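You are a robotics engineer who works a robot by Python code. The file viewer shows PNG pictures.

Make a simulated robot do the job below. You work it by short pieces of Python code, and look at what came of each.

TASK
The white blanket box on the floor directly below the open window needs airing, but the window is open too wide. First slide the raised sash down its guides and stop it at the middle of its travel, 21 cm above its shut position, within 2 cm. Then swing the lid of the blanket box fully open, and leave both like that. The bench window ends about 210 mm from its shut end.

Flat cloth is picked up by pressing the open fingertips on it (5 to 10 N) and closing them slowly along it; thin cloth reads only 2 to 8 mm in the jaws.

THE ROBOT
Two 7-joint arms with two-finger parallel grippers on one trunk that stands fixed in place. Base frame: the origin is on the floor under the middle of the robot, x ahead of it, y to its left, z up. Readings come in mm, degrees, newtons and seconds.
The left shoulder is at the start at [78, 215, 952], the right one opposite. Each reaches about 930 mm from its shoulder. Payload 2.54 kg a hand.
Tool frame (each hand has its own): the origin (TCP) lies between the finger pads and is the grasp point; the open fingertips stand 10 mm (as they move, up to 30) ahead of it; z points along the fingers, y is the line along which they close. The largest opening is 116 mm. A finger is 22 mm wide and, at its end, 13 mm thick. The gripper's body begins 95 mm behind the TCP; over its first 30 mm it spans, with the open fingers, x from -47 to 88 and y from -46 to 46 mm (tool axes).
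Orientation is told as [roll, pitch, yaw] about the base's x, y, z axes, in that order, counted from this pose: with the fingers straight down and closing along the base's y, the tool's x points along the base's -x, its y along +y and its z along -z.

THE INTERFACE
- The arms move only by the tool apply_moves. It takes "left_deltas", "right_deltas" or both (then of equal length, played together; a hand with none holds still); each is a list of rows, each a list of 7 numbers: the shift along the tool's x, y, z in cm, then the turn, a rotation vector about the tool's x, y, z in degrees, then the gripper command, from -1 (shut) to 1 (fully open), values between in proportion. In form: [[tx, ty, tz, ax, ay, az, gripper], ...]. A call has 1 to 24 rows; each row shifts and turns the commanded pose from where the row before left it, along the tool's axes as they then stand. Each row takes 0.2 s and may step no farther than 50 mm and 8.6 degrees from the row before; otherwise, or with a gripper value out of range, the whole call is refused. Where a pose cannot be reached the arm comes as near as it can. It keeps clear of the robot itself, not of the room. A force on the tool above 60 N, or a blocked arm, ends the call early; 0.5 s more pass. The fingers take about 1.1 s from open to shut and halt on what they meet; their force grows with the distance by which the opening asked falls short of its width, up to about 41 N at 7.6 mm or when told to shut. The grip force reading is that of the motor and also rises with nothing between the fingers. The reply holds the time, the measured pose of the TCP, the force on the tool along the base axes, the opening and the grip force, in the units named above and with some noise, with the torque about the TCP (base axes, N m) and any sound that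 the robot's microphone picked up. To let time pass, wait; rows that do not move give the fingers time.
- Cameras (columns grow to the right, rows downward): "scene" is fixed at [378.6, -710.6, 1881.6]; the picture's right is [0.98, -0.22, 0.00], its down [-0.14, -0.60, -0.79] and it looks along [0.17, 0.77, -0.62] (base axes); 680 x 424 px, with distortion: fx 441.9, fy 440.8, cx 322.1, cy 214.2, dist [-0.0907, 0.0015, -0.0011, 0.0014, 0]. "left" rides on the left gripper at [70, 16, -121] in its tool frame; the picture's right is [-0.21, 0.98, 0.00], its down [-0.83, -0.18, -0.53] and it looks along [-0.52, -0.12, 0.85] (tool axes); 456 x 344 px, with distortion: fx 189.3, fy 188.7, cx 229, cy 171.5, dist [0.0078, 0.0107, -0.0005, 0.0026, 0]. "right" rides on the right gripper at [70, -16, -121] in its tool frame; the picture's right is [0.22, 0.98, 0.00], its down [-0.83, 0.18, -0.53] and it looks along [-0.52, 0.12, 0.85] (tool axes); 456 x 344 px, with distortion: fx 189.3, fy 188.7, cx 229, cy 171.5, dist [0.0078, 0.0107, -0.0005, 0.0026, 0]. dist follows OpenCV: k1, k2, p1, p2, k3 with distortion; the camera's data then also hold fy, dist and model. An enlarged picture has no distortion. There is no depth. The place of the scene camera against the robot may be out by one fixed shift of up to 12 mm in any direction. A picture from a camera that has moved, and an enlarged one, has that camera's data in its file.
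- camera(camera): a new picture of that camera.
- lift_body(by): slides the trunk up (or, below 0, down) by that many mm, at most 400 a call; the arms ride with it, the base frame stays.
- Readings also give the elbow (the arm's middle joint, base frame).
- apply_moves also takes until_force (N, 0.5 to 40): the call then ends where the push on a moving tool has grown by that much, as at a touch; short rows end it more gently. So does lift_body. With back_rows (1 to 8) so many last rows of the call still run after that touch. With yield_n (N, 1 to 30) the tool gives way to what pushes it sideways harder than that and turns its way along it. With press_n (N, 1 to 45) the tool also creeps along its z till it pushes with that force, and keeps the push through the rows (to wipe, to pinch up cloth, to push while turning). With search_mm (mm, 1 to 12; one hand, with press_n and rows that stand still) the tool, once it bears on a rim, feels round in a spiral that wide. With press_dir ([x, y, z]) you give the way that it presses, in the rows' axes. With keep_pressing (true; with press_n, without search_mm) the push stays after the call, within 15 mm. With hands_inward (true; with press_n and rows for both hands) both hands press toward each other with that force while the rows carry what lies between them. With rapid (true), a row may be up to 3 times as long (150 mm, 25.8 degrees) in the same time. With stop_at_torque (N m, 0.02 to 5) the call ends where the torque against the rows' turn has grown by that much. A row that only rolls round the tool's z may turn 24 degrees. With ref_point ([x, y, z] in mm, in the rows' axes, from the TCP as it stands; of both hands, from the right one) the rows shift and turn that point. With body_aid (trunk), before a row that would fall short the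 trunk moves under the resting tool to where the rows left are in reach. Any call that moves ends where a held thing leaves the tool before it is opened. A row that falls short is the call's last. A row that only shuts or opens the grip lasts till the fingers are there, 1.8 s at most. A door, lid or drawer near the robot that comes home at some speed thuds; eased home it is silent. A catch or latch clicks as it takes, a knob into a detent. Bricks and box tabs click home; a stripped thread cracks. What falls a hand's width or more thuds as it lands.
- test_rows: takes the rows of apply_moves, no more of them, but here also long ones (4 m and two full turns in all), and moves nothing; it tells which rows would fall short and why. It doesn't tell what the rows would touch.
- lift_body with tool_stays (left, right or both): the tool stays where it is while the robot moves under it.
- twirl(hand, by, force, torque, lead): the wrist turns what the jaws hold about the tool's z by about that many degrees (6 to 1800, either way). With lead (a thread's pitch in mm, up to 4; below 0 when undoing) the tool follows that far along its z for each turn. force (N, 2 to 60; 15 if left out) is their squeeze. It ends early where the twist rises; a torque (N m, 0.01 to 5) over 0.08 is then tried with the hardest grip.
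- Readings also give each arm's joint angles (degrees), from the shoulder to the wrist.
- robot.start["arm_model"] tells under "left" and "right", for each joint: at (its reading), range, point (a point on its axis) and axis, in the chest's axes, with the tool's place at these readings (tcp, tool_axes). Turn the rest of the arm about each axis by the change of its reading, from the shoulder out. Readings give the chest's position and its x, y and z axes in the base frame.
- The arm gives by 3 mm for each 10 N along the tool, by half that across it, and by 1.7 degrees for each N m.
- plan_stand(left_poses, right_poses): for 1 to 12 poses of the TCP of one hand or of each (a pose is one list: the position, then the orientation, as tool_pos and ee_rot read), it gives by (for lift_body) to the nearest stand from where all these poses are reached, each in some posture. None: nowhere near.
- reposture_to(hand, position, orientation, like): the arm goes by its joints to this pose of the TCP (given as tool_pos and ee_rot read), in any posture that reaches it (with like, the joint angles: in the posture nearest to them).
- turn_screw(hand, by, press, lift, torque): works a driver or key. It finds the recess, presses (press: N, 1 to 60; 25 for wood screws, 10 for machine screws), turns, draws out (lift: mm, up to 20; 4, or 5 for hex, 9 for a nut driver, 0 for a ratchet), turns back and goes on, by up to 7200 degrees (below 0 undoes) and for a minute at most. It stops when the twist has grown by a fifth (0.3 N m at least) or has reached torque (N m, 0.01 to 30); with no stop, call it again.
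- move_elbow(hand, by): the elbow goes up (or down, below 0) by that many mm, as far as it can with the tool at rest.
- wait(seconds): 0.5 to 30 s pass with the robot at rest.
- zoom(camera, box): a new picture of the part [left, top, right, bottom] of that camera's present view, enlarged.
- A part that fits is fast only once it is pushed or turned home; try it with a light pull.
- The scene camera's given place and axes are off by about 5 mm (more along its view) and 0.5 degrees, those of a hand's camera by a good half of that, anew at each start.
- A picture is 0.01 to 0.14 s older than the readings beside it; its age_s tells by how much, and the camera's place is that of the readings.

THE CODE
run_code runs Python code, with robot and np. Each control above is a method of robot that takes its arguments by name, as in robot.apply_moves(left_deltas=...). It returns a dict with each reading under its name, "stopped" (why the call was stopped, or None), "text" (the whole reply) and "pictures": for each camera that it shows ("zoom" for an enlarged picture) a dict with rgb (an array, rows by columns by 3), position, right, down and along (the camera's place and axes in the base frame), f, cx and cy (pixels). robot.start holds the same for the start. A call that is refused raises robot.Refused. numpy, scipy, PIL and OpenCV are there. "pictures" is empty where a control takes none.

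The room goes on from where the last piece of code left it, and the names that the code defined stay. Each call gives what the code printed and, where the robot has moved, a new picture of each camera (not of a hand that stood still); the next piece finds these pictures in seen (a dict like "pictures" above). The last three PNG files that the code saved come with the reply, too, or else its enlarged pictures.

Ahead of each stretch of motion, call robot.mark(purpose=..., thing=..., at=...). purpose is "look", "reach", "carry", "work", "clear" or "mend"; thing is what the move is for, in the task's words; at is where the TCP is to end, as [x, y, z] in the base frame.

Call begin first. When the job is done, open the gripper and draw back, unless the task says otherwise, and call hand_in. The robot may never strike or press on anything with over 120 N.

Request:
begin()

```text
The code runs in /workdir/runs/start0.
time: 0.0
left_tool_pos: [354.8, 214.8, 1124.7]
left_ee_rot: [0.0, 0.0, 0.0]
left_force: [-0.1, -0.3, -0.2]
left_ft_torque: [-0.01, -0.01, -0.01]
left_opening: 116.3
left_gripper_force: 0.0
left_joint angles: [-4.6, 141.9, 47.3, 95.5, -30.2, 108.7, -137.9]
left_elbow: [112.9, 418.6, 1232.5]
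right_tool_pos: [356.0, -215.6, 1125.2]
right_ee_rot: [0.0, 0.0, 0.0]
right_force: [0.1, -0.2, 0.2]
right_ft_torque: [-0.01, -0.04, 0.01]
right_opening: 116.1
right_gripper_force: 0.0
right_joint angles: [-5.5, 141.2, 48.7, 95.5, 149.2, -109.2, 43.0]
right_elbow: [118.4, -420.1, 1232.5]
trunk travel left (down, up): [-189.0, 100.0]
chest position: [47.4, 0.2, 951.5]
chest axes: [[1.0, 0.0, 0.0], [0.0, 1.0, 0.0], [0.0, 0.0, 1.0]]
at 0 s; pictures: scene, right, left
```

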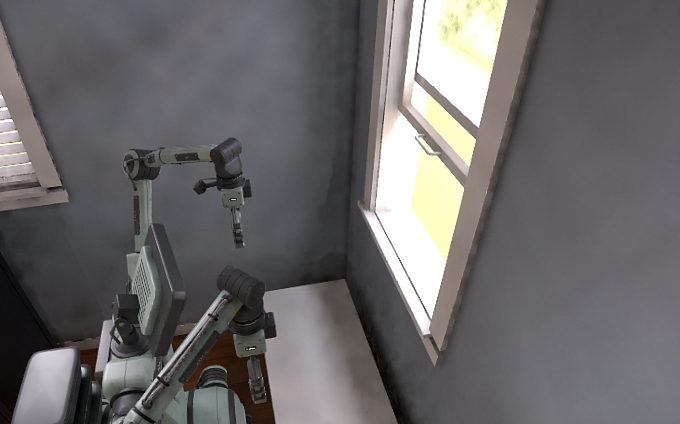

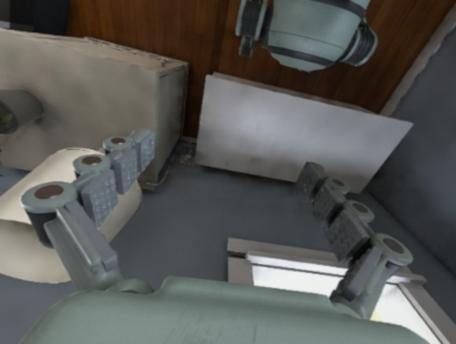

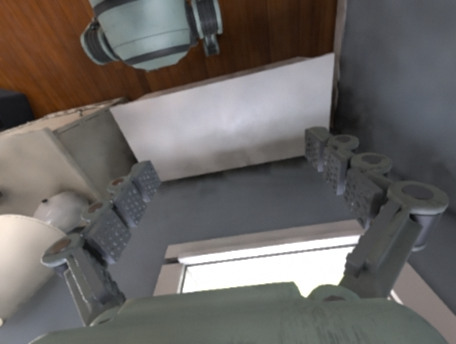

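```python
print(robot.start.keys())
import json
print(robot.start['arm_model'])
for k,p in robot.start['pictures'].items():
    print(k,{a:b for a,b in p.items() if a!='rgb'})
from PIL import Image
S0=robot.start['pictures']
z1=robot.zoom(camera='scene',box=[370,70,500,210])
z2=robot.zoom(camera='scene',box=[340,170,500,380])
z3=robot.zoom(camera='scene',box=[220,250,440,424])
print(z1['text'])
print({a:b for a,b in z1['pictures']['zoom'].items() if a!='rgb'}, z1['pictures']['zoom']['rgb'].shape)
```

```text
dict_keys(['stopped', 'text', 'time', 'left_tool_pos', 'left_ee_rot', 'left_force', 'left_ft_torque', 'left_opening', 'left_gripper_force', 'left_joint angles', 'left_elbow', 'right_tool_pos', 'right_ee_rot', 'right_force', 'right_ft_torque', 'right_opening', 'right_gripper_force', 'right_joint angles', 'right_elbow', 'trunk travel left (down, up)', 'chest position', 'chest axes', 'pictures', 'arm_model'])
{'left': {'at': [-4.58, 141.85, 47.32, 95.51, -30.18, 108.71, -137.92], 'range': [[-66.0, 170.0], [-23.0, 147.0], [-147.0, 147.0], [2.0, 144.0], [-164.0, 164.0], [-115.0, 115.0], [-172.0, 172.0]], 'point': [[30.0, 150.6, 0.0], [30.0, 215.0, 0.0], [36.6, 279.9, 82.3], [66.2, 419.6, 282.3], [145.3, 361.7, 333.7], [307.7, 215.0, 408.0], [307.7, 214.9, 353.0]], 'axis': [[0.0, -1.0, 0.0], [0.9968, 0.0, -0.0798], [-0.0627, -0.6177, -0.7839], [0.6995, 0.5331, -0.476], [-0.7026, 0.6348, -0.3214], [0.6704, 0.742, 0.0], [-0.0005, 0.0005, 1.0]], 'slides': [False, False, False, False, False, False, False], 'tcp': [307.8, 214.9, 173.0], 'tool_axes': [[-1.0, 0.0003, -0.0005], [0.0003, 1.0, -0.0005], [0.0005, -0.0005, -1.0]]}, 'right': {'at': [-5.46, 141.16, 48.74, 95.53, 149.21, -109.21, 43.02], 'range': [[-66.0, 170.0], [-23.0, 147.0], [-147.0, 147.0], [2.0, 144.0], [-164.0, 164.0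], [-115.0, 115.0], [-172.0, 172.0]], 'point': [[30.0, -150.6, 0.0], [30.0, -215.0, 0.0], [37.8, -280.9, 81.4], [70.0, -422.8, 279.5], [148.0, -364.2, 331.6], [307.7, -215.5, 407.9], [307.7, -215.4, 352.9]], 'axis': [[0.0, -1.0, 0.0], [-0.9955, 0.0, 0.0951], [0.0741, -0.6272, 0.7754], [-0.709, 0.5136, 0.4832], [0.6909, 0.6432, 0.33], [0.6814, -0.7319, 0.0], [0.0008, 0.0007, -1.0]], 'slides': [False, False, False, False, False, False, False], 'tcp': [307.9, -215.3, 172.9], 'tool_axes': [[-1.0, 0.0012, -0.0008], [0.0012, 1.0, 0.0007], [0.0008, 0.0007, -1.0]]}}
scene {'position': array([ 378.6, -710.6, 1881.6]), 'right': array([ 0.9755, -0.22  ,  0.    ]), 'down': array([-0.136, -0.603, -0.786]), 'along': array([ 0.1729,  0.7668, -0.6182]), 'f': 441.9, 'cx': 322.1, 'cy': 214.2, 'fy': 440.8, 'dist': array([-0.0907,  0.0015, -0.0011,  0.0014,  0.    ]), 'model': 'radial', 'age_s': 0.032}
right {'position': array([ 287.1, -231.5, 1247.2]), 'right': array([-2.145e-01,  9.768e-01,  5.000e-04]), 'down': array([0.826 , 0.181 , 0.5338]), 'along': array([ 0.5213,  0.1149, -0.8457]), 'f': 189.3, 'cx': 229.0, 'cy': 171.5, 'fy': 188.7, 'dist': array([ 0.0078,  0.0107, -0.0005,  0.0026,  0.    ]), 'model': 'radial', 'age_s': 0.033}
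left {'position': array([ 286.3,  230.2, 1246.9]), 'right': array([ 2.155e-01,  9.765e-01, -7.000e-04]), 'down': array([ 0.8261, -0.1819,  0.5333]), 'along': array([ 0.5207, -0.1155, -0.8459]), 'f': 189.3, 'cx': 229.0, 'cy': 171.5, 'fy': 188.7, 'dist': array([ 0.0078,  0.0107, -0.0005,  0.0026,  0.    ]), 'model': 'radial', 'age_s': 0.045}
2.95 times; it has an f, cx and cy of its own
{'position': array([ 378.6, -710.6, 1881.6]), 'right': array([ 0.9755, -0.22  ,  0.    ]), 'down': array([-0.136, -0.603, -0.786]), 'along': array([ 0.1729,  0.7668, -0.6182]), 'f': 1301.9, 'cx': 1.1, 'cy': 435.5, 'age_s': 0.032} (423, 680, 3)
at 0 s; pictures: 002_zoom.png, 003_zoom.png, 004_zoom.png
```

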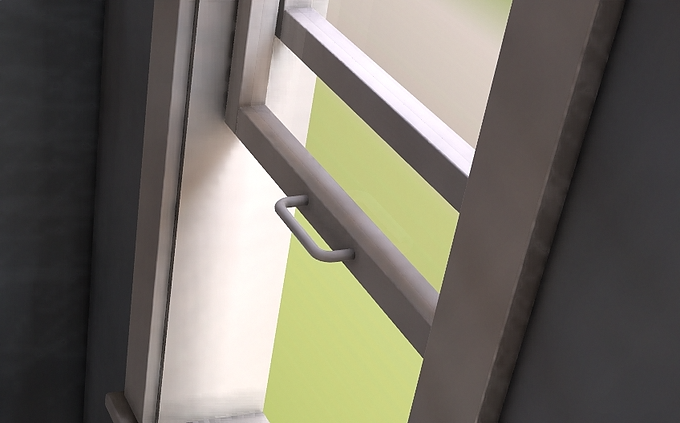

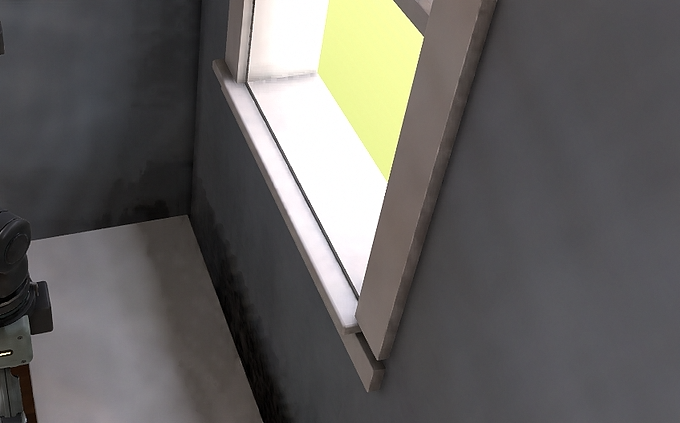

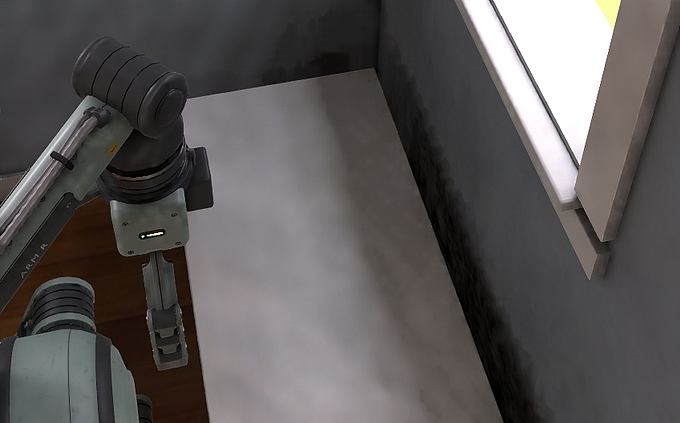

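```python
Z={}
Z['s1']=z1['pictures']['zoom'];Z['s2']=z2['pictures']['zoom'];Z['s3']=z3['pictures']['zoom']
Z['r1']=robot.zoom(camera='right',box=[180,40,430,220])['pictures']['zoom']
Z['l1']=robot.zoom(camera='left',box=[100,30,350,210])['pictures']['zoom']
Z['l2']=robot.zoom(camera='left',box=[140,180,400,330])['pictures']['zoom']
for k in Z: print(k,Z[k]['rgb'].shape,Z[k]['f'],Z[k]['cx'],Z[k]['cy'])
```

```text
s1 (423, 680, 3) 1301.9 1.1 435.5
s2 (423, 680, 3) 865.3 143.2 87.9
s3 (423, 680, 3) 1034.8 321.3 -84.1
r1 (347, 456, 3) 353.5 91.6 250.1
l1 (347, 456, 3) 347.2 236.3 267.0
l2 (347, 456, 3) 336.1 158.1 41.5
at 0 s; pictures: 005_zoom.png, 006_zoom.png, 007_zoom.png
```

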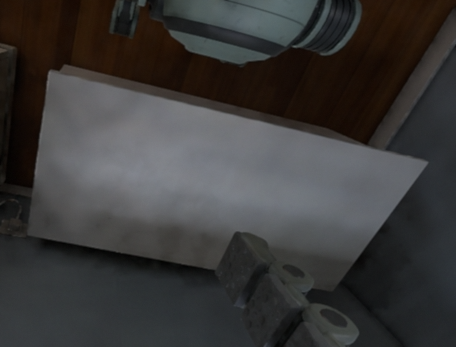

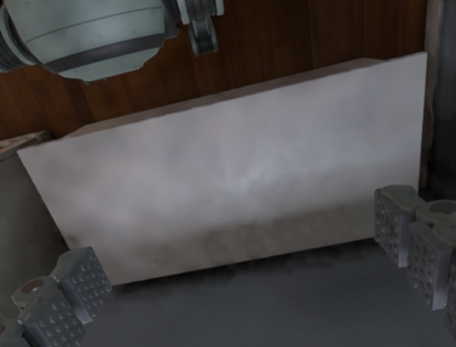

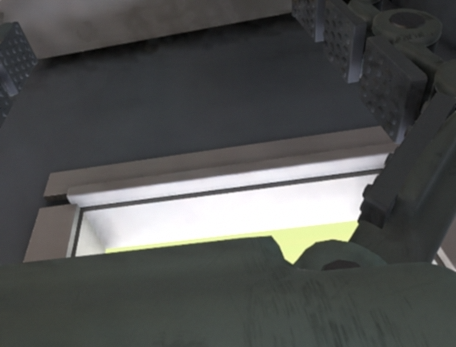

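```python
import cv2
from scipy.spatial.transform import Rotation as Rot
np.set_printoptions(precision=1,suppress=True)
def ray(p,u,v):
    f=p['f'];fy=p.get('fy',f)
    if 'dist' in p:
        K=np.array([[f,0,p['cx']],[0,fy,p['cy']],[0,0,1]])
        x,y=cv2.undistortPoints(np.array([[[u,v]]],float),K,np.array(p['dist']))[0,0]
    else:
        x=(u-p['cx'])/f;y=(v-p['cy'])/fy
    d=x*np.array(p['right'])+y*np.array(p['down'])+np.array(p['along'])
    return np.array(p['position'],float),d/np.linalg.norm(d)
def proj(p,X):
    d=np.array(X,float)-p['position']
    c=np.array([d@p['right'],d@p['down'],d@p['along']])
    f=p['f'];fy=p.get('fy',f)
    K=np.array([[f,0,p['cx']],[0,fy,p['cy']],[0,0,1]])
    return cv2.projectPoints(c[None],np.zeros(3),np.zeros(3),K,np.array(p.get('dist',np.zeros(5))))[0][0,0]
def tri(*rs):
    A=np.zeros((3,3));b=np.zeros(3)
    for o,d in rs:
        M=np.eye(3)-np.outer(d,d);A+=M;b+=M@o
    X=np.linalg.solve(A,b)
    return X,[round(float(np.linalg.norm(np.cross(X-o,d))),1) for o,d in rs]
def onplane(r,ax,val):
    o,d=r;return o+d*(val-o[ax])/d[ax]
def up(p,box,s,name,gam=1.0):
    im=Image.fromarray((255*(p['rgb']/255.)**gam).astype(np.uint8)).crop(box);im=im.resize((im.width*s,im.height*s),Image.BICUBIC);im.save(name)
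print('front right',tri(ray(Z['r1'],49,70),ray(Z['l1'],17,151)))
print('front left',tri(ray(Z['r1'],429,161),ray(Z['l1'],427,52)))
print('back left',tri(ray(Z['r1'],332,292),ray(Z['s3'],374,68)))
for z in (350,400,450): print(z,onplane(ray(Z['r1'],27,235),2,z),onplane(ray(Z['s3'],374,68),2,z),onplane(ray(Z['s3'],503,422),2,z),onplane(ray(Z['s3'],209,422),2,z))
Z['r2']=robot.zoom(camera='right',box=[210,215,350,320])['pictures']['zoom']
Z['s4']=robot.zoom(camera='scene',box=[390,290,470,375])['pictures']['zoom']
Z['s5']=robot.zoom(camera='scene',box=[390,110,460,180])['pictures']['zoom']
```

```text
front right (array([ 375.2, -300.2,  438.9]), [3.2, 3.2])
front left (array([375.6, 598.2, 435.4]), [1.3, 1.3])
back left (array([777.6, 600.3, 437. ]), [1.7, 1.7])
350 [ 829.6 -305.2  350. ] [801.5 681.6 350. ] [802.8 -48.8 350. ] [379.4  46.7 350. ]
400 [ 799.4 -301.1  400. ] [787.7 636.2 400. ] [788.9 -70.4 400. ] [379.4  22.  400. ]
450 [ 769.1 -297.   450. ] [773.9 590.7 450. ] [775.1 -92.  450. ] [379.3  -2.7 450. ]
at 0 s; pictures: 008_zoom.png, 009_zoom.png, 010_zoom.png
```

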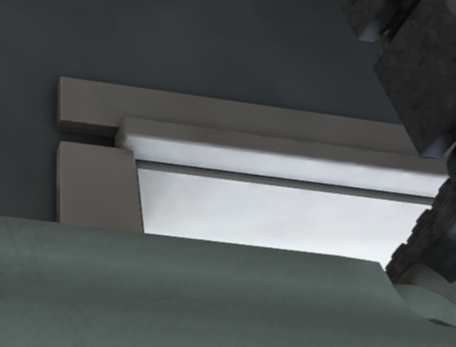

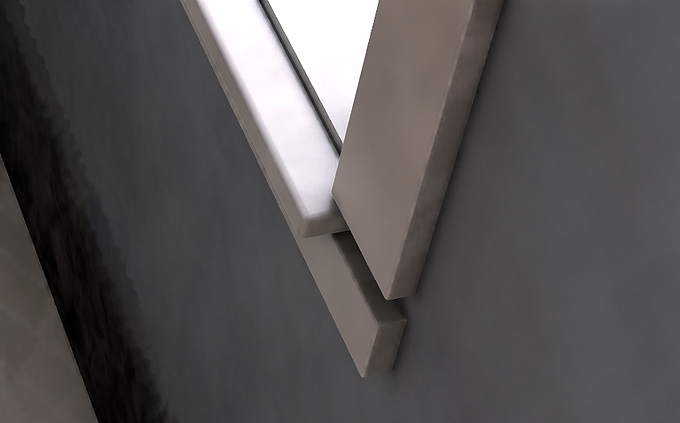

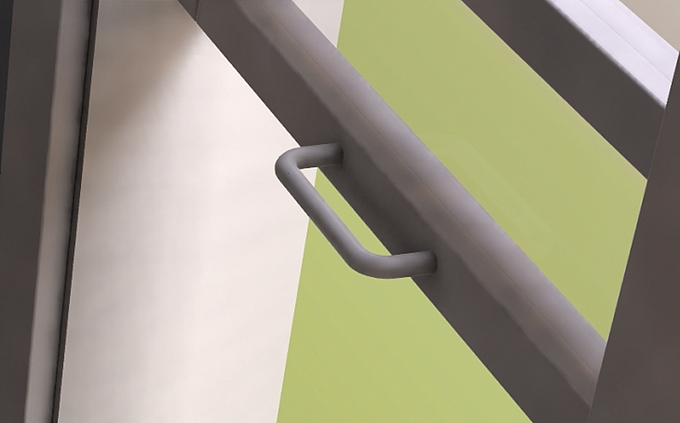

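```python
print('apron',tri(ray(Z['r2'],60,77),ray(Z['s4'],364,377),ray(Z['l2'],50,173)))
print('casing',tri(ray(Z['r2'],59,143),ray(Z['s4'],388,299),ray(Z['l2'],39,208)))
print('casing inner at stool',tri(ray(Z['r2'],134,151),ray(Z['s4'],332,194),ray(Z['l2'],77,205)))
print('stool',tri(ray(Z['r2'],117,141),ray(Z['s4'],304,218),ray(Z['l2'],68,197)))
for z in (900,910,920):
    print(z,'dark line',onplane(ray(Z['s2'],246,83),2,z),onplane(ray(Z['s2'],358,297),2,z),onplane(ray(Z['r2'],137,163),2,z),onplane(ray(Z['r2'],430,198),2,z),onplane(ray(Z['l2'],82,208),2,z),onplane(ray(Z['l2'],380,171),2,z),'outer',onplane(ray(Z['s2'],317,73),2,z))
for x in (780,800,820,840,860):
    print(x,'bar',onplane(ray(Z['s5'],284,168),0,x),onplane(ray(Z['s5'],362,263),0,x),'feet',onplane(ray(Z['s5'],337,153),0,x),onplane(ray(Z['s5'],432,263),0,x),'rail left bottom',onplane(ray(Z['s1'],225,121),0,x),onplane(ray(Z['s1'],423,358),0,x))
Z['s6']=robot.zoom(camera='scene',box=[350,170,430,240])['pictures']['zoom']
Z['s7']=robot.zoom(camera='scene',box=[370,0,540,140])['pictures']['zoom']
```

```text
apron (array([ 828.7, -115.8,  806.8]), [0.6, 4.6, 5.2])
casing (array([ 829.7, -116.4,  882.6]), [1.2, 4.3, 5.4])
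casing inner at stool (array([830.1, -42.1, 882.3]), [1.9, 2.2, 2.3])
stool (array([811.5, -56.8, 880.8]), [6.6, 3.9, 5.3])
900 dark line [841.7 479.4 900. ] [842.8 -22.5 900. ] [820.7 -41.6 900. ] [815.7 263.4 900. ] [811.9 -24.3 900. ] [817.5 478.7 900. ] outer [981.2 479.3 900. ]
910 dark line [837.  467.3 910. ] [838.1 -29.5 910. ] [805.4 -47.1 910. ] [800.5 249.1 910. ] [796.8 -17.  910. ] [802.1 471.6 910. ] outer [975.  467.2 910. ]
920 dark line [832.3 455.2 920. ] [833.4 -36.6 920. ] [790.  -52.6 920. ] [785.2 234.9 920. ] [781.6  -9.7 920. ] [786.8 464.4 920. ] outer [968.9 455.1 920. ]
780 bar [ 780.   107.5 1405.3] [ 780.    35.  1405.4] feet [ 780.    67.2 1432.5] [ 780.   -12.9 1432.7] rail left bottom [ 780.   229.3 1421.3] [ 780.  -120.  1420.2]
800 bar [ 800.   148.3 1381.6] [ 800.    72.1 1381.7] feet [ 800.   105.9 1410.2] [ 800.    21.9 1410.3] rail left bottom [ 800.   276.1 1398.4] [ 800.   -90.6 1397.2]
820 bar [ 820.   189.  1357.9] [ 820.   109.3 1358. ] feet [ 820.   144.7 1387.8] [ 820.    56.7 1388. ] rail left bottom [ 820.   323.  1375.4] [ 820.   -61.2 1374.2]
840 bar [ 840.   229.8 1334.2] [ 840.   146.4 1334.3] feet [ 840.   183.4 1365.4] [ 840.    91.4 1365.6] rail left bottom [ 840.   369.8 1352.5] [ 840.   -31.8 1351.2]
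860 bar [ 860.   270.6 1310.4] [ 860.   183.6 1310.5] feet [ 860.   222.2 1343. ] [ 860.   126.2 1343.2] rail left bottom [ 860.   416.6 1329.6] [ 860.    -2.3 1328.3]
at 0 s; pictures: 011_zoom.png, 012_zoom.png
```

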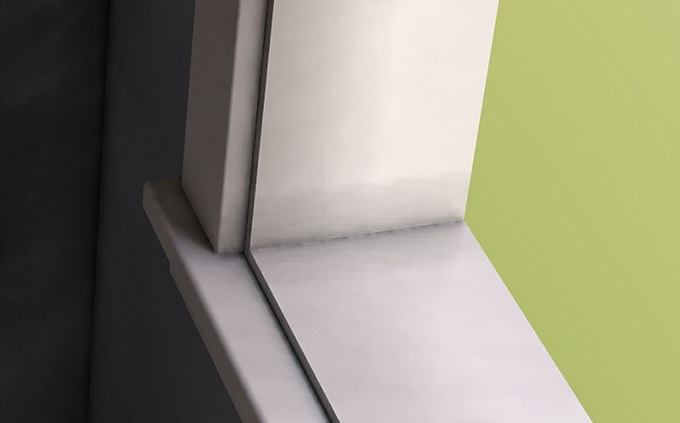

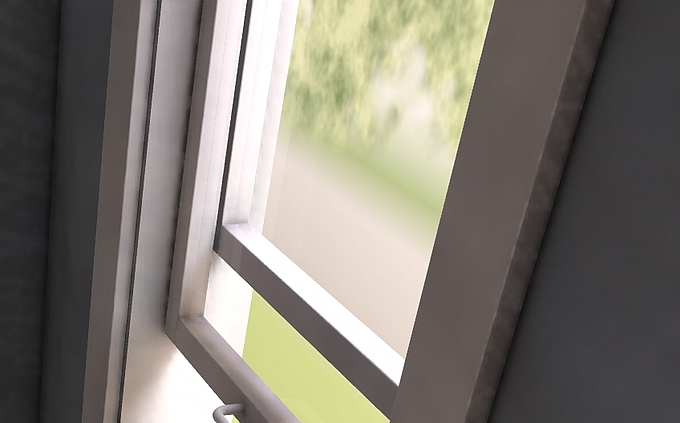

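```python
R0=np.diag([-1.,1,-1])
def Rof(e): return Rot.from_euler('xyz',e,degrees=True).as_matrix()@R0
def eof(R): return Rot.from_matrix(R@R0.T).as_euler('xyz',degrees=True)
def pose(r,h): return np.array(r[h+'_tool_pos'],float),Rof(r[h+'_ee_rot'])
def rows_from(p0,R0_,poses,grips):
    rows=[];p,R=p0,R0_
    for (q,Q),g in zip(poses,grips):
        t=R.T@(q-p)/10;a=Rot.from_matrix(R.T@Q).as_rotvec(degrees=True)
        rows.append([*map(float,t),*map(float,a),float(g)]);p,R=q,Q
    return rows
def ease(n,a=0.25):
    t=(np.arange(n)+.5)/n;v=np.minimum(1,np.minimum(t,1-t)/a+0.1);s=np.cumsum(v);return s/s[-1]
def line(p0,Ra,p1,Rb,n,ctrl=None,a=0.25):
    rv=Rot.from_matrix(Ra.T@Rb).as_rotvec();out=[]
    p1=np.array(p1,float)
    for s in ease(n,a):
        q=p0+(p1-p0)*s if ctrl is None else (1-s)**2*p0+2*s*(1-s)*np.array(ctrl,float)+s*s*p1
        out.append((q,Ra@Rot.from_rotvec(rv*s).as_matrix()))
    return out
def mx(rows):
    a=np.array(rows);return np.linalg.norm(a[:,:3],axis=1).max()*10,np.linalg.norm(a[:,3:6],axis=1).max()
def gcmd(mm): return mm/116*2-1
def Rzy(z,y):
    z=np.array(z,float);z/=np.linalg.norm(z);y=np.array(y,float);y-=z*(y@z);y/=np.linalg.norm(y);return np.c_[np.cross(y,z),y,z]
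st=robot.start
pL,RL=pose(st,'left')
for nm,RR in (('A',Rzy([1,0,0],[0,0,1])),('B',Rzy([1,0,0],[0,0,-1]))):
    ps=line(pL,RL,[760,238,1300],RR,20)+[(np.array([858,238,1300.]),RR),(np.array([858,238,1200.]),RR),(np.array([858,238,1100.]),RR),(np.array([700,238,1100.]),RR)]
    rows=rows_from(pL,RL,ps,[0]*24)
    print(nm,eof(RR),mx(rows[:20]));t=robot.test_rows(left_deltas=rows);print(t)
print('box foot',onplane(ray(Z['r1'],63,65),2,0),onplane(ray(Z['l1'],362,58),2,0))
print('scene only',onplane(ray(Z['s4'],332,194),2,880),onplane(ray(Z['s6'],216,252),2,880),onplane(ray(Z['s6'],251,249),2,880),onplane(ray(Z['s6'],465,220),2,880))
```

```text
A [ 90.   0. -90.] (np.float64(27.63145922788926), np.float64(7.500000000000008))
{'stopped': None, 'text': 'left hand would fall short: row 10, 11, 12, 13, 14, 15, 16, 17, 18, 19, 20, 21, 22, 23, 24 (row 10: joint 2, 7 at its end (1 is at the shoulder); short by 18.0 mm and 5.0 degrees; another posture of the arm reaches the last pose; with body_aid the robot looks for a place from which the rows are in reach)', 'left hand would fall short': 'row 10, 11, 12, 13, 14, 15, 16, 17, 18, 19, 20, 21, 22, 23, 24 (row 10: joint 2, 7 at its end (1 is at the shoulder); short by 18.0 mm and 5.0 degrees; another posture of the arm reaches the last pose; with body_aid the robot looks for a place from which the rows are in reach)', 'pictures': {}}
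B [-90.   0.  90.] (np.float64(27.631459227889252), np.float64(7.500000000000008))
{'stopped': None, 'text': 'left hand would fall short: row 21, 22 (row 21: joint 2 at its end (1 is at the shoulder); short by 48.0 mm and 0.0 degrees; another posture of the arm reaches the last pose; with body_aid the robot looks for a place from which the rows are in reach)', 'left hand would fall short': 'row 21, 22 (row 21: joint 2 at its end (1 is at the shoulder); short by 48.0 mm and 0.0 degrees; another posture of the arm reaches the last pose; with body_aid the robot looks for a place from which the rows are in reach)', 'pictures': {}}
box foot [ 404.7 -296.8    0. ] [394.7 601.5   0. ]
scene only [833.6 -40.  880. ] [833.2 507.9 880. ] [855.1 506.1 880. ] [994.8 504.9 880. ]
at 0 s; pictures: scene
```

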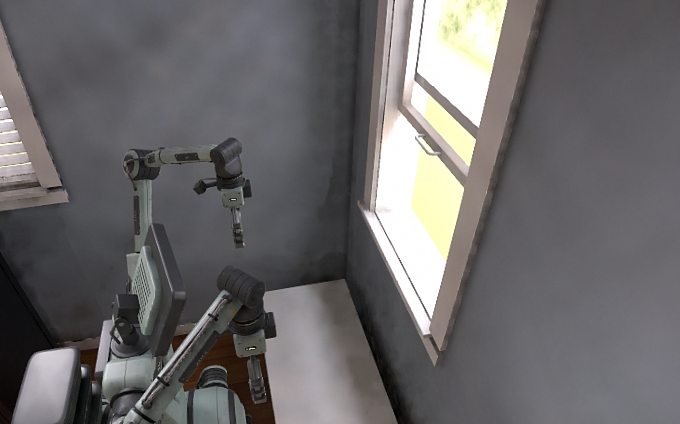

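```python
from scipy.optimize import least_squares
AM=robot.start['arm_model']
def fk(h,q,chest=np.array([47.4,0.2,951.5])):
    m=AM[h];R=np.eye(3);t=np.zeros(3);pts=[]
    for i in range(7):
        a=np.array(m['axis'][i]);a=a/np.linalg.norm(a);p=np.array(m['point'][i])
        pts.append(R@p+t+chest)
        Ri=Rot.from_rotvec(a*np.radians(q[i]-m['at'][i])).as_matrix()
        t=t+R@(p-Ri@p);R=R@Ri
    T=np.array(m['tool_axes']).T
    return R@np.array(m['tcp'])+t+chest,R@T,np.array(pts)
def ik(h,p,R,q0,chest=np.array([47.4,0.2,951.5]),w=0.02,marg=2):
    rg=np.array(AM[h]['range']);lo=rg[:,0]+marg;hi=rg[:,1]-marg
    q0=np.clip(q0,lo+1e-3,hi-1e-3)
    def f(q):
        a,B,_=fk(h,q,chest);return np.r_[a-p,Rot.from_matrix(B@R.T).as_rotvec(degrees=True)*4,w*(q-q0)]
    s=least_squares(f,q0,bounds=(lo,hi));return s.x,np.linalg.norm(s.fun[:3]),np.linalg.norm(s.fun[3:6])/4
def tst(**k):
    return robot.test_rows(**k)['text']
for tilt in (0,8,15):
    t=np.radians(tilt);RR=Rzy([np.cos(t),0,np.sin(t)],[0,0,-1])
    g=np.array([860,238,1300.])
    ps=line(pL,RL,g-90*RR[:,2],RR,20)+[(g,RR),(g-[0,0,100],RR),(g-[0,0,200],RR),(g-[150,0,200],RR)]
    print(tilt,tst(left_deltas=rows_from(pL,RL,ps,[0]*24)))
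    q=np.array(st['left_joint angles'])
    for i,(p,R) in enumerate(ps):
        q,e1,e2=ik('left',p,R,q)
        if i%4==3 or i>18: print(i,q,round(e1,1),round(e2,1),fk('left',q)[2][3])
print(robot.plan_stand(left_poses=[[860,238,1300,-90,0,90],[860,238,1100,-90,0,90]])['text'])
```

```text
0 left hand would fall short: row 21, 22 (row 21: joint 2 at its end (1 is at the shoulder); short by 49.0 mm and 0.0 degrees; another posture of the arm reaches the last pose; with body_aid the robot looks for a place from which the rows are in reach)
3 [  -5.3  140.7   45.8   90.   -32.5  100.6 -134.1] 0.0 0.0 [ 117.2  425.9 1228.8]
7 [  -7.   138.8   43.2   84.6  -37.3   78.9 -123.1] 0.0 0.0 [ 124.9  435.5 1219.9]
11 [  -9.1  140.4   38.3   84.3  -44.5   50.5 -105.2] 0.0 0.0 [ 137.   428.7 1223.1]
15 [-19.8 145.   41.5  80.7 -81.2  29.3 -57.7] 0.0 0.0 [ 190.9  405.1 1223.4]
19 [ -35.8  145.    60.6   73.8 -116.3   37.2  -29.6] 0.0 0.0 [ 258.8  401.6 1186.5]
20 [ -58.7  145.    90.    61.8 -127.2   35.5  -45.3] 34.0 4.8 [ 332.1  399.5 1106.4]
21 [ -64.   145.    86.9   66.3 -138.2   37.6  -32.4] 2.4 0.3 [ 345.8  399.6 1081.3]
22 [ -64.   141.6   72.    76.1 -155.    35.3   -6.4] 0.0 0.0 [ 337.2  417.7 1071.4]
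23 [ -55.8  123.8   73.   110.7 -154.9   52.7   -5.9] 0.0 0.0 [ 254.7  495.4 1065.2]
8 left hand would fall short: row 21, 22, 23, 24 (row 21: joint 2 at its end (1 is at the shoulder); short by 28.0 mm and 0.0 degrees; another posture of the arm reaches the last pose; with body_aid the robot looks for a place from which the rows are in reach)
3 [  -5.   139.8   45.9   90.8  -32.8   99.7 -134.3] 0.0 0.0 [ 115.5  430.  1225.9]
7 [  -6.1  136.    43.3   88.   -38.6   75.4 -123.3] 0.0 0.0 [ 119.4  448.4 1209.8]
11 [  -7.7  136.7   37.2   90.3  -48.2   43.  -104.1] 0.0 0.0 [ 128.6  446.2 1210.1]
15 [ -17.5  144.3   35.2   87.7 -105.1   19.7  -33.3] 0.0 0.0 [ 180.3  409.8 1224.3]
19 [ -32.4  145.    50.    80.6 -139.1   31.7   -2.3] 0.0 0.0 [ 246.7  403.4 1194. ]
20 [ -60.8  145.    90.    62.8 -140.7   31.3  -34. ] 25.6 3.2 [ 337.6  399.5 1097. ]
21 [ -64.   144.1   81.8   69.  -155.9   33.7  -13.6] 0.0 0.0 [ 343.8  404.4 1078.3]
22 [ -64.   141.6   70.8   76.5 -162.    35.     0.2] 5.9 4.8 [ 337.2  417.9 1071. ]
23 [ -64.   122.2   81.4  111.6 -162.    53.3   -6.2] 5.4 3.8 [ 261.1  500.9 1037.8]
15 left hand would fall short: row 21, 22, 23, 24 (row 21: joint 2 at its end (1 is at the shoulder); short by 18.0 mm and 0.0 degrees; another posture of the arm reaches the last pose; with body_aid the robot looks for a place from which the rows are in reach)
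3 [  -4.8  139.1   46.    91.5  -33.    98.9 -134.4] 0.0 0.0 [ 114.2  433.5 1223.3]
7 [  -5.5  133.6   43.4   90.8  -39.8   72.4 -123.7] 0.0 0.0 [ 115.8  459.1 1200.3]
11 [  -6.9  133.8   36.    94.8  -51.7   36.5 -103.4] 0.0 0.0 [ 123.6  459.6 1198.4]
15 [ -27.1  135.1   49.3   92.3 -131.1   25.8  -20.9] 0.0 0.0 [ 206.8  451.4 1175.8]
19 [ -43.1  139.3   63.    84.2 -158.8   37.4    3.5] 0.0 0.0 [ 273.2  429.9 1147.5]
20 [ -62.9  145.    90.    63.5 -156.1   28.5  -20.8] 20.4 2.2 [ 342.9  399.5 1087.1]
21 [ -64.   143.8   80.6   69.1 -162.    32.    -7.7] 5.1 4.2 [ 343.2  405.8 1077.5]
22 [ -64.   141.6   71.6   75.9 -162.    34.7   -0.4] 13.7 11.2 [ 337.4  417.5 1071.3]
23 [ -64.   121.5   82.2  111.6 -162.    52.    -6.9] 14.3 9.9 [ 258.2  503.2 1036.7]
by: 100.0
at 0 s; pictures: scene
```

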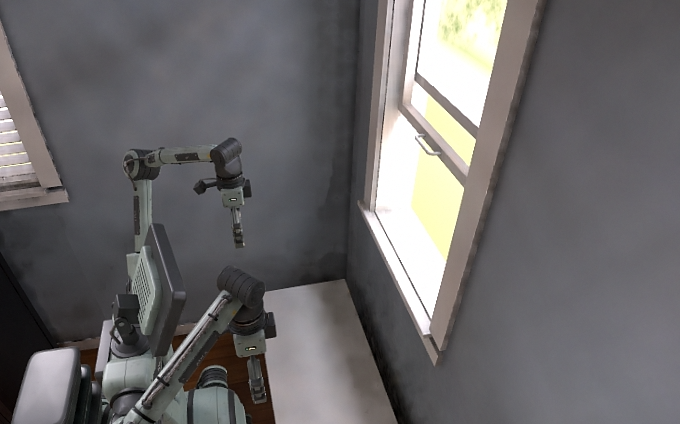

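```python
qs=np.array(st['left_joint angles'])
for nm,RR in (('A',Rzy([1,0,0],[0,0,1])),('B',Rzy([1,0,0],[0,0,-1]))):
  for seed in ([80,10,-10,75,0,-50,-90],[85,25,-40,75,-30,50,-90],[80,0,0,75,-30,50,-130],[85,25,-40,75,-120,50,-60],[85,25,-40,75,60,50,-60],[85,25,-40,75,-60,-50,-60]):
    g=np.array([760,238,1300.])
    q,e1,e2=ik('left',g,RR,np.array(seed,float))
    path=[fk('left',qs+(q-qs)*s)[0] for s in np.linspace(0,1,21)]
    u=(g-pL)/np.linalg.norm(g-pL)
    dev=max(np.linalg.norm(np.cross(p-pL,u)) for p in path)
    print(nm,q,round(e1,1),round(e2,1),'elbow',fk('left',q)[2][3],'dev',round(dev),'max',np.max(path,0),'min',np.min(path,0))
    for tgt in ([860,238,1300],[860,238,1100]):
        q,e1,e2=ik('left',np.array(tgt,float),RR,q);print('     ',q,round(e1,1))
```

```text
A [ 90.6   7.   -5.4  76.2   7.3 -76.2 -86.3] 0.0 0.0 elbow [424.7 256.2 975. ] dev 480 max [ 769.1  688.4 1409.6] min [ 355.4  215.  1124.4]
      [ 99.6   4.8  -6.3  46.6   7.  -55.9 -88.5] 0.0
      [ 67.8   6.7  -5.   76.2   5.3 -53.6 -86. ] 0.0
A [ 94.3  20.4 -24.5  76.2  21.3 -72.7 -72. ] 0.0 0.0 elbow [406.  329.5 994.2] dev 436 max [ 767.3  641.9 1401.7] min [ 355.4  215.  1124.4]
      [102.   12.8 -26.5  46.6  20.8 -53.9 -78.3] 0.0
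      [ 71.5  20.2 -24.3  76.2  12.5 -51.3 -68. ] 0.0
A [  96.2  -18.5   30.3   76.2  -19.9  -73.2 -114. ] 0.0 0.0 elbow [ 408.7  113.9 1004.9] dev 577 max [ 770.4  787.5 1423.3] min [ 300.1  215.  1124.4]
      [ 103.1  -10.5   32.    46.6  -19.5  -54.1 -108.2] 0.0
      [  73.8  -19.    31.3   76.2   -8.9  -52.7 -120.1] 0.0
A [  92.9   17.3  -19.7   76.2 -162.    73.8  104.5] 0.0 0.0 elbow [412.1 312.8 987.4] dev 402 max [ 769.3  601.9 1300. ] min [ 355.4  215.  1053.6]
      [ 101.3   11.3  -22.2   46.6 -162.    54.4   99.6] 0.0
      [  79.2   30.6  -43.9   76.2 -162.    47.9  128.1] 0.0
A [112.3  36.9 -63.8  76.2  42.5 -60.1 -50.4] 0.0 0.0 elbow [ 342.9  411.  1069.9] dev 368 max [ 765.4  572.6 1370.5] min [ 355.4  215.  1124.4]
      [112.9  23.  -64.7  46.6  44.9 -45.7 -61.9] 0.0
      [ 88.7  36.5 -62.2  76.2  21.5 -44.5 -38.5] 0.0
A [ 91.5  12.6 -12.9  76.2  13.  -75.2 -80.5] 0.0 0.0 elbow [419.3 287.1 979.9] dev 461 max [ 768.4  669.2 1407.1] min [ 355.4  215.  1124.4]
      [100.2   8.1 -14.3  46.6  12.6 -55.3 -84.4] 0.0
      [ 68.7  12.3 -12.5  76.2   8.3 -52.9 -78.8] 0.0
B [ 156.8   28.2 -145.    81.9   44.5  -26.1 -170. ] 9.5 6.9 elbow [ 215.9  370.5 1233.6] dev 198 max [ 773.6  420.5 1291.1] min [ 355.4  169.2 1124.4]
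      [ 142.    19.6 -145.    57.8   44.7  -15.8 -170. ] 13.3
      [ 131.8   29.9 -137.5   76.2   21.5  -28.9 -158.5] 0.0
B [ 109.8   35.8  -59.3   76.2 -139.5   61.7  -52.4] 0.0 0.0 elbow [ 350.5  405.9 1060.6] dev 387 max [ 765.4  584.7 1300. ] min [ 355.4  215.  1048.3]
      [ 111.4   22.3  -60.5   46.6 -137.6   46.8  -63.6] 0.0
      [  86.5   35.5  -58.2   76.1 -159.1   45.2  -41.4] 0.0
B [  95.6   22.9  -28.6   76.2 -156.    71.6  -69.3] 0.0 0.0 elbow [ 400.3  342.3 1000.8] dev 397 max [ 767.9  596.1 1300. ] min [ 355.4  215.  1053.5]
      [ 102.8   14.3  -30.6   46.6 -156.4   53.2  -76.4] 0.0
      [  79.2   30.5  -43.9   76.1 -162.    47.9  -51.9] 0.0
B [ 103.1   31.6  -46.5   76.2 -145.6   66.1  -58.7] 0.0 0.0 elbow [ 371.9  386.2 1034.4] dev 390 max [ 766.   588.3 1300. ] min [ 355.4  215.  1051.7]
      [ 107.4   19.6  -48.3   46.6 -145.1   49.7  -68.5] 0.0
      [  80.3   31.5  -46.2   76.1 -161.5   47.5  -50.2] 0.0
B [  95.2  -16.8   27.5   76.2  162.    73.9 -112. ] 0.0 0.0 elbow [ 412.1  123.2 1000. ] dev 591 max [ 763.8  799.  1305. ] min [  24.7  214.6 1023.7]
      [ 102.7   -9.7   29.7   46.6  162.    54.4 -107.1] 0.0
      [  76.3  -21.    32.4   74.1  162.    52.1 -115.7] 5.2
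B [ 120.2   39.1  -77.3   76.2 -132.    55.3  -44.7] 0.0 0.0 elbow [ 320.4  420.8 1098.3] dev 383 max [ 765.7  579.1 1300. ] min [ 355.4  215.  1040.2]
      [ 117.6   24.5  -77.3   46.6 -127.6   42.2  -57.5] 0.0
      [  95.4   38.7  -73.8   76.1 -156.9   42.2  -30.6] 0.0
at 0 s; pictures: none, as the robot has not moved
```

```python
print('left wall',onplane(ray(Z['l1'],428,20),2,0),onplane(ray(Z['r1'],400,90),2,0))
def Rwin(yaw,tilt=0):
    a=np.radians(yaw);t=np.radians(tilt)
    return Rot.from_rotvec([0,-t,0]).as_matrix()@Rzy([np.cos(a),-np.sin(a),0],[0,0,-1])
for dz in (0,100):
 for yaw,tilt in ((0,0),(10,0),(20,0),(30,0),(20,8)):
    RR=Rwin(yaw,tilt)
    g=np.array([862,240,1300.-dz])
    ps=line(pL,RL,g-90*RR[:,2],RR,20)+[(g,RR),(g-[0,0,100],RR),(g-[0,0,200],RR),(g-[150,0,200],RR)]
    print(dz,yaw,tilt,tst(left_deltas=rows_from(pL,RL,ps,[0]*24))[:150])
    q=np.array(st['left_joint angles'])
    for i,(p,R) in enumerate(ps):
        q,e1,e2=ik('left',p,R,q)
        if i>19: print('   ',i,q,round(e1,1),round(e2,1))
```

```text
left wall [339.2 792.8   0. ] [241.3 784.    0. ]
0 0 0 left hand would fall short: row 21, 22 (row 21: joint 2 at its end (1 is at the shoulder); short by 51.0 mm and 0.0 degrees; another posture of the ar
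    20 [ -58.8  145.    90.    61.4 -127.    35.1  -45.7] 34.7 4.9
    21 [ -64.   145.    86.7   65.9 -137.9   37.1  -32.7] 2.9 0.4
    22 [ -64.   141.7   71.8   75.5 -154.8   34.8   -6.5] 0.0 0.0
    23 [ -55.7  123.8   72.8  110.3 -154.9   52.3   -5.9] 0.0 0.0
0 10 0 left hand would fall short: row 21, 22 (row 21: joint 2 at its end (1 is at the shoulder); short by 32.0 mm and 0.0 degrees; another posture of the ar
    20 [ -58.8  145.    90.    56.5 -106.8   28.8  -64.6] 27.6 3.3
    21 [ -64.   143.    86.5   62.7 -119.    26.5  -50.9] 0.0 0.0
    22 [ -64.   138.6   71.3   73.6 -148.7   20.3  -13.5] 0.0 0.0
    23 [ -56.2  119.    73.1  108.7 -151.    37.2  -12.1] 0.0 0.0
0 20 0 left hand would fall short: row 21, 22 (row 21: joint 2 at its end (1 is at the shoulder); short by 31.0 mm and 0.0 degrees; another posture of the ar
    20 [-59.2 145.   89.9  51.1 -78.5  26.4 -91.8] 26.4 3.1
    21 [-64.  142.2  85.4  57.1 -80.4  20.6 -88.3] 0.0 0.0
    22 [ -64.   137.5   69.8   68.6 -106.3    6.2  -55.5] 0.0 0.0
    23 [ -64.   115.3   82.2  104.9 -136.1   24.3  -31.4] 0.0 0.0
0 30 0 left hand would fall short: row 21, 22 (row 21: joint 2 at its end (1 is at the shoulder); short by 46.0 mm and 0.0 degrees; another posture of the ar
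    20 [ -59.9  145.    89.9   46.1  -52.    29.5 -117.1] 31.4 4.2
    21 [ -64.   144.1   83.    47.4  -36.9   26.9 -129.8] 0.0 0.0
    22 [ -64.   138.7   66.6   60.4    0.8   14.8 -160.8] 0.0 0.0
    23 [ -38.   120.2   46.2   99.2    2.5    0.2 -158.9] 0.0 0.0
0 20 8 left hand would fall short: row 21 (row 21: joint 2 at its end (1 is at the shoulder); short by 17.0 mm and 0.0 degrees; another posture of the arm re
    20 [-61.1 145.   89.9  51.4 -77.2  18.6 -96.2] 17.0 1.5
    21 [-64.  140.6  80.2  60.7 -85.3   8.3 -83.5] 0.0 0.0
    22 [-58.6 139.8  54.4  70.2 -56.7 -12.  -99.2] 0.0 0.0
    23 [ -27.   131.2   25.5  106.5  -32.8  -26.  -115.7] 0.0 0.0
100 0 0 left hand would fall short: row 23, 24 (row 23: joint 1, 5 at its end (1 is at the shoulder); short by 42.0 mm and 1.0 degrees; another posture of the
    20 [ -64.   145.    86.7   65.9 -137.9   37.1  -32.7] 2.9 0.4
    21 [ -64.   141.7   71.8   75.5 -154.8   34.8   -6.5] 0.0 0.0
    22 [ -64.   142.6   59.8   79.5 -162.    35.5    9.1] 5.7 4.5
    23 [ -64.   121.7   71.3  114.4 -162.    53.5   -0.9] 6.9 4.7
100 10 0 left hand would fall short: row 23, 24 (row 23: joint 1, 5 at its end (1 is at the shoulder); short by 48.0 mm and 1.0 degrees; another posture of the
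    20 [ -53.8  145.    66.2   62.7 -114.4   18.6  -40.6] 0.0 0.0
    21 [ -64.   138.6   71.3   73.6 -148.7   20.3  -13.5] 0.0 0.0
    22 [ -64.   138.7   60.3   77.8 -162.    20.3    5.6] 7.7 5.3
    23 [ -64.   116.4   70.7  112.8 -162.    36.9   -4.5] 6.4 4.0
100 20 0 every row is in reach
    20 [ -52.7  145.    60.8   57.2  -48.    11.8 -103.5] 0.0 0.0
    21 [ -55.4  141.    53.1   68.6  -47.1   -2.  -103.7] 0.0 0.0
    22 [ -63.6  138.4   52.5   73.9  -50.1  -12.3 -105.1] 0.0 0.0
    23 [ -35.1  127.9   26.5  109.8  -30.4  -26.7 -121.2] 0.0 0.0
100 30 0 left hand would fall short: row 23, 24 (row 23: joint 1, 7 at its end (1 is at the shoulder); short by 63.0 mm and 0.0 degrees; another posture of the
    20 [ -59.2  145.    70.9   47.4  -20.3   24.9 -138.1] 0.0 0.0
    21 [ -64.   138.7   66.6   60.4    0.9   14.8 -160.9] 0.0 0.0
    22 [ -64.   137.1   57.9   67.6   12.2   10.1 -170. ] 12.5 6.8
    23 [ -64.   112.4   65.8  104.   -18.5   -4.7 -152.1] 0.0 0.0
100 20 8 every row is in reach
    20 [ -56.   142.6   63.6   60.8  -37.1    2.  -120.3] 0.0 0.0
    21 [ -64.   137.5   64.7   70.2  -46.4   -8.2 -116.5] 0.0 0.0
    22 [-64.  140.2  47.1  73.8 -57.9 -24.8 -97.5] 0.0 0.0
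    23 [ -41.3  125.7   29.8  109.8  -40.   -35.2 -119.8] 0.0 0.0
at 0 s; pictures: scene
```

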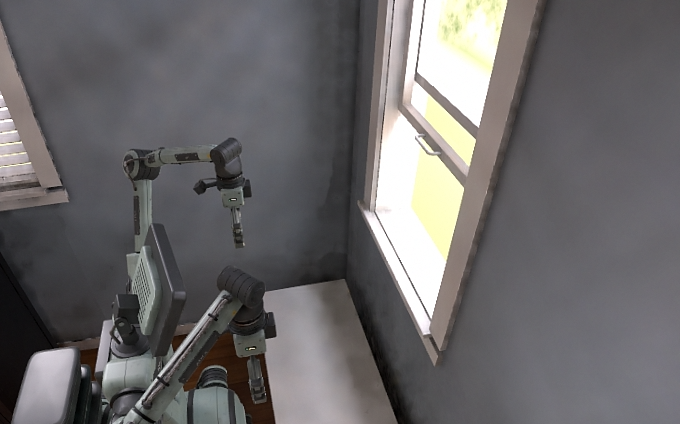

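```python
for yaw,tilt in ((10,0),(12,4),(15,5)):
  for g in ([865,240,1200.],[885,235,1215.]):
    RR=Rwin(yaw,tilt);g=np.array(g)
    ps=line(pL,RL,g-90*RR[:,2],RR,20)+[(g-45*RR[:,2],RR),(g,RR)]
    print(yaw,tilt,g,tst(left_deltas=rows_from(pL,RL,ps,[0]*22))[:120])
pR,RRt=pose(st,'right')
def Rlid(pitch,side,yaw=0):
    t=np.radians(pitch);a=np.radians(yaw)
    return Rot.from_rotvec([0,t,0]).as_matrix()@Rzy([np.cos(a),np.sin(a),0],[0,0,side])
H=np.array([778,0,425.])
for dz in (0,100):
  for side in (1,-1):
    Y=-220
    def lp(th,r=400): return H+[-r*np.cos(np.radians(th)),Y,r*np.sin(np.radians(th))+dz]
    ps=line(pR,RRt,[320,Y,480+dz],Rlid(35,side),10)+[(lp(th),Rlid(35+th*0.25,side)) for th in np.linspace(2,95,12)]
    print(dz,side,tst(right_deltas=rows_from(pR,RRt,ps,[0]*len(ps))))
    q=np.array(st['right_joint angles'])
    for i,(p,R) in enumerate(ps):
        q,e1,e2=ik('right',p,R,q)
        if i%3==0: print('   ',i,q,round(e1,1),round(e2,1),fk('right',q)[2][3])
Z['r3']=robot.zoom(camera='right',box=[0,0,230,300])['pictures']['zoom']
Z['l3']=robot.zoom(camera='left',box=[0,60,230,330])['pictures']['zoom']
print('knee',tri(ray(Z['r1'],243,63),ray(Z['l1'],88,81)))
```

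```text
10 0 [ 865.  240. 1200.] every row is in reach
10 0 [ 885.  235. 1215.] left hand would fall short: row 22 (row 22: joint 1, 2 at its end (1 is at the shoulder); short by 10.0 mm and 0.0 degre
12 4 [ 865.  240. 1200.] every row is in reach
12 4 [ 885.  235. 1215.] left hand would fall short: row 22 (row 22: joint 2 at its end (1 is at the shoulder); short by 4.0 mm and 0.0 degrees; 
15 5 [ 865.  240. 1200.] every row is in reach
15 5 [ 885.  235. 1215.] left hand would fall short: row 22 (row 22: joint 2 at its end (1 is at the shoulder); short by 40.0 mm and 0.0 degrees;
0 1 right hand would fall short: row 4, 5, 6, 7, 8, 9, 10, 11, 12, 13, 14, 15, 16, 17, 22 (row 4: joint 4 at its end (1 is at the shoulder); short by 10.0 mm and 2.0 degrees; another posture of the arm reaches the last pose; with body_aid the robot looks for a place from which the rows are in reach)
    0 [  -4.   138.2   47.2  101.   148.3 -104.6   47. ] 0.0 0.0 [ 109.9 -436.9 1220.7]
    3 [ -6.1 105.1  40.6 142.  116.9 -79.3  92.1] 10.1 2.4 [ 103.5 -549.3 1053. ]
    6 [-48.   26.3  17.5 142.   46.4 -47.5  66. ] 62.6 11.7 [-140.9 -375.2  729. ]
    9 [-53.  -11.8   7.3 127.6  29.1 -22.3  53.8] 0.0 0.0 [-184.5 -145.5  729. ]
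    12 [-35.1 -21.   10.6 138.1  11.2 -52.9  61.5] 0.0 0.0 [-95.3 -92.8 671.9]
    15 [   5.4  -18.1    8.5  141.9   -8.6 -100.6   70.3] 0.0 0.0 [ 128.5 -109.   621.2]
    18 [  41.2  -13.    10.3  111.9  -14.6 -112.5   74.6] 0.0 0.0 [ 317.4 -139.3  707.4]
    21 [ 68.2  -7.   13.7  59.9 -13.8 -95.   81.9] 0.0 0.0 [ 407.7 -176.6  840.4]
0 -1 right hand would fall short: row 4, 5, 6, 7, 8, 9, 10, 11, 12, 13, 14, 15, 16, 17, 22 (row 4: joint 4 at its end (1 is at the shoulder); short by 10.0 mm and 2.0 degrees; another posture of the arm reaches the last pose; with body_aid the robot looks for a place from which the rows are in reach)
    0 [  -5.2  139.3   49.   101.   146.6 -106.2   41.8] 0.0 0.0 [ 115.3 -431.7 1224.3]
    3 [-20.1 126.5  55.7 142.  114.2 -85.8  43.4] 10.5 2.5 [ 163.9 -486.4 1155.6]
    6 [-64.  145.   27.  142.   38.1 -66.8  57.3] 83.8 14.6 [ 347.6 -408.1 1063.4]
    9 [-32.6  53.2 -42.1 127.7 -53.  -53.9   2.4] 0.0 0.0 [ -28.8 -486.8  757.5]
    12 [-15.2  58.2 -39.9 138.1 -20.5 -63.  -15.5] 0.0 0.0 [  41.2 -505.5  758.9]
    15 [ 15.1  49.9 -25.1 141.9  23.7 -90.  -39.6] 0.0 0.0 [ 155.3 -477.   732.3]
    18 [  49.    35.4  -28.7  111.9   37.2 -101.9  -53.7] 0.0 0.0 [ 308.5 -409.4  773.7]
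    21 [ 73.1  18.6 -35.3  59.9  35.4 -89.9 -71.8] 0.0 0.0 [ 403.  -315.6  869.6]
100 1 right hand would fall short: row 5, 6, 7, 8, 9, 10, 11, 12, 13, 14, 15, 16, 22 (row 5: joint 4 at its end (1 is at the shoulder); short by 55.0 mm and 10.0 degrees; another posture of the arm reaches the last pose; with body_aid the robot looks for a place from which the rows are in reach)
    0 [  -4.   138.5   47.3  100.3  148.5 -105.1   46.8] 0.0 0.0 [ 110.  -435.6 1221.9]
    3 [ 10.1 111.4  29.7 141.  123.9 -76.   89.4] 0.0 0.0 [  70.5 -537.1 1089.4]
    6 [-64.   69.4  48.8 142.   77.1 -46.2  90.4] 80.8 19.4 [ -15.1 -547.6  891.7]
    9 [-56.6 -21.   10.  142.   33.8 -33.1  45.4] 13.3 2.5 [-185.4  -92.6  754.3]
    12 [-26.2 -21.   11.3 142.    9.3 -62.2  63. ] 56.3 3.5 [-49.8 -93.  648.4]
    15 [  32.1   38.6  -16.2  142.    35.8 -113.   132.9] 6.3 1.3 [ 240.8 -429.   727.1]
    18 [  63.5   33.2  -28.6  107.7   43.7 -111.7  126.2] 0.0 0.0 [ 352.  -398.6  834.3]
    21 [ 85.5  16.6 -36.9  52.1  38.5 -95.1 106.2] 0.0 0.0 [ 416.5 -303.2  940.8]
100 -1 right hand would fall short: row 5, 6, 7, 8, 9, 10, 11, 12, 13, 14, 15, 16, 22 (row 5: joint 4 at its end (1 is at the shoulder); short by 56.0 mm and 10.0 degrees; another posture of the arm reaches the last pose; with body_aid the robot looks for a place from which the rows are in reach)
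    0 [  -5.2  139.6   49.1  100.3  146.8 -106.7   41.6] 0.0 0.0 [ 115.3 -430.3 1225.4]
    3 [ -6.9 128.8  49.  141.2 120.2 -83.3  38.4] 0.0 0.0 [ 118.2 -478.1 1179.3]
    6 [-64.  145.   53.1 142.   67.5 -87.   47.1] 84.9 20.1 [ 348.6 -402.5 1070.4]
    9 [-58.7   4.1  -0.2 142.   -4.3 -25.9 -82.5] 13.3 2.5 [-210.5 -239.7  753.1]
    12 [ -26.2  -21.    11.3  142.     9.4  -62.2 -117. ] 56.3 3.5 [-49.8 -93.  648.4]
    15 [  32.    38.6  -16.2  142.    35.8 -113.   -47.1] 6.3 1.3 [ 240.7 -429.   727. ]
    18 [  63.5   33.3  -28.6  107.7   43.7 -111.7  -53.8] 0.0 0.0 [ 351.9 -398.7  834.3]
    21 [ 85.5  16.6 -36.9  52.1  38.5 -95.1 -73.8] 0.0 0.0 [ 416.5 -303.2  940.7]
knee (array([281. ,   0.4, 649.4]), [2.0, 2.0])
at 0 s; pictures: scene, 042_zoom.png, 043_zoom.png
```

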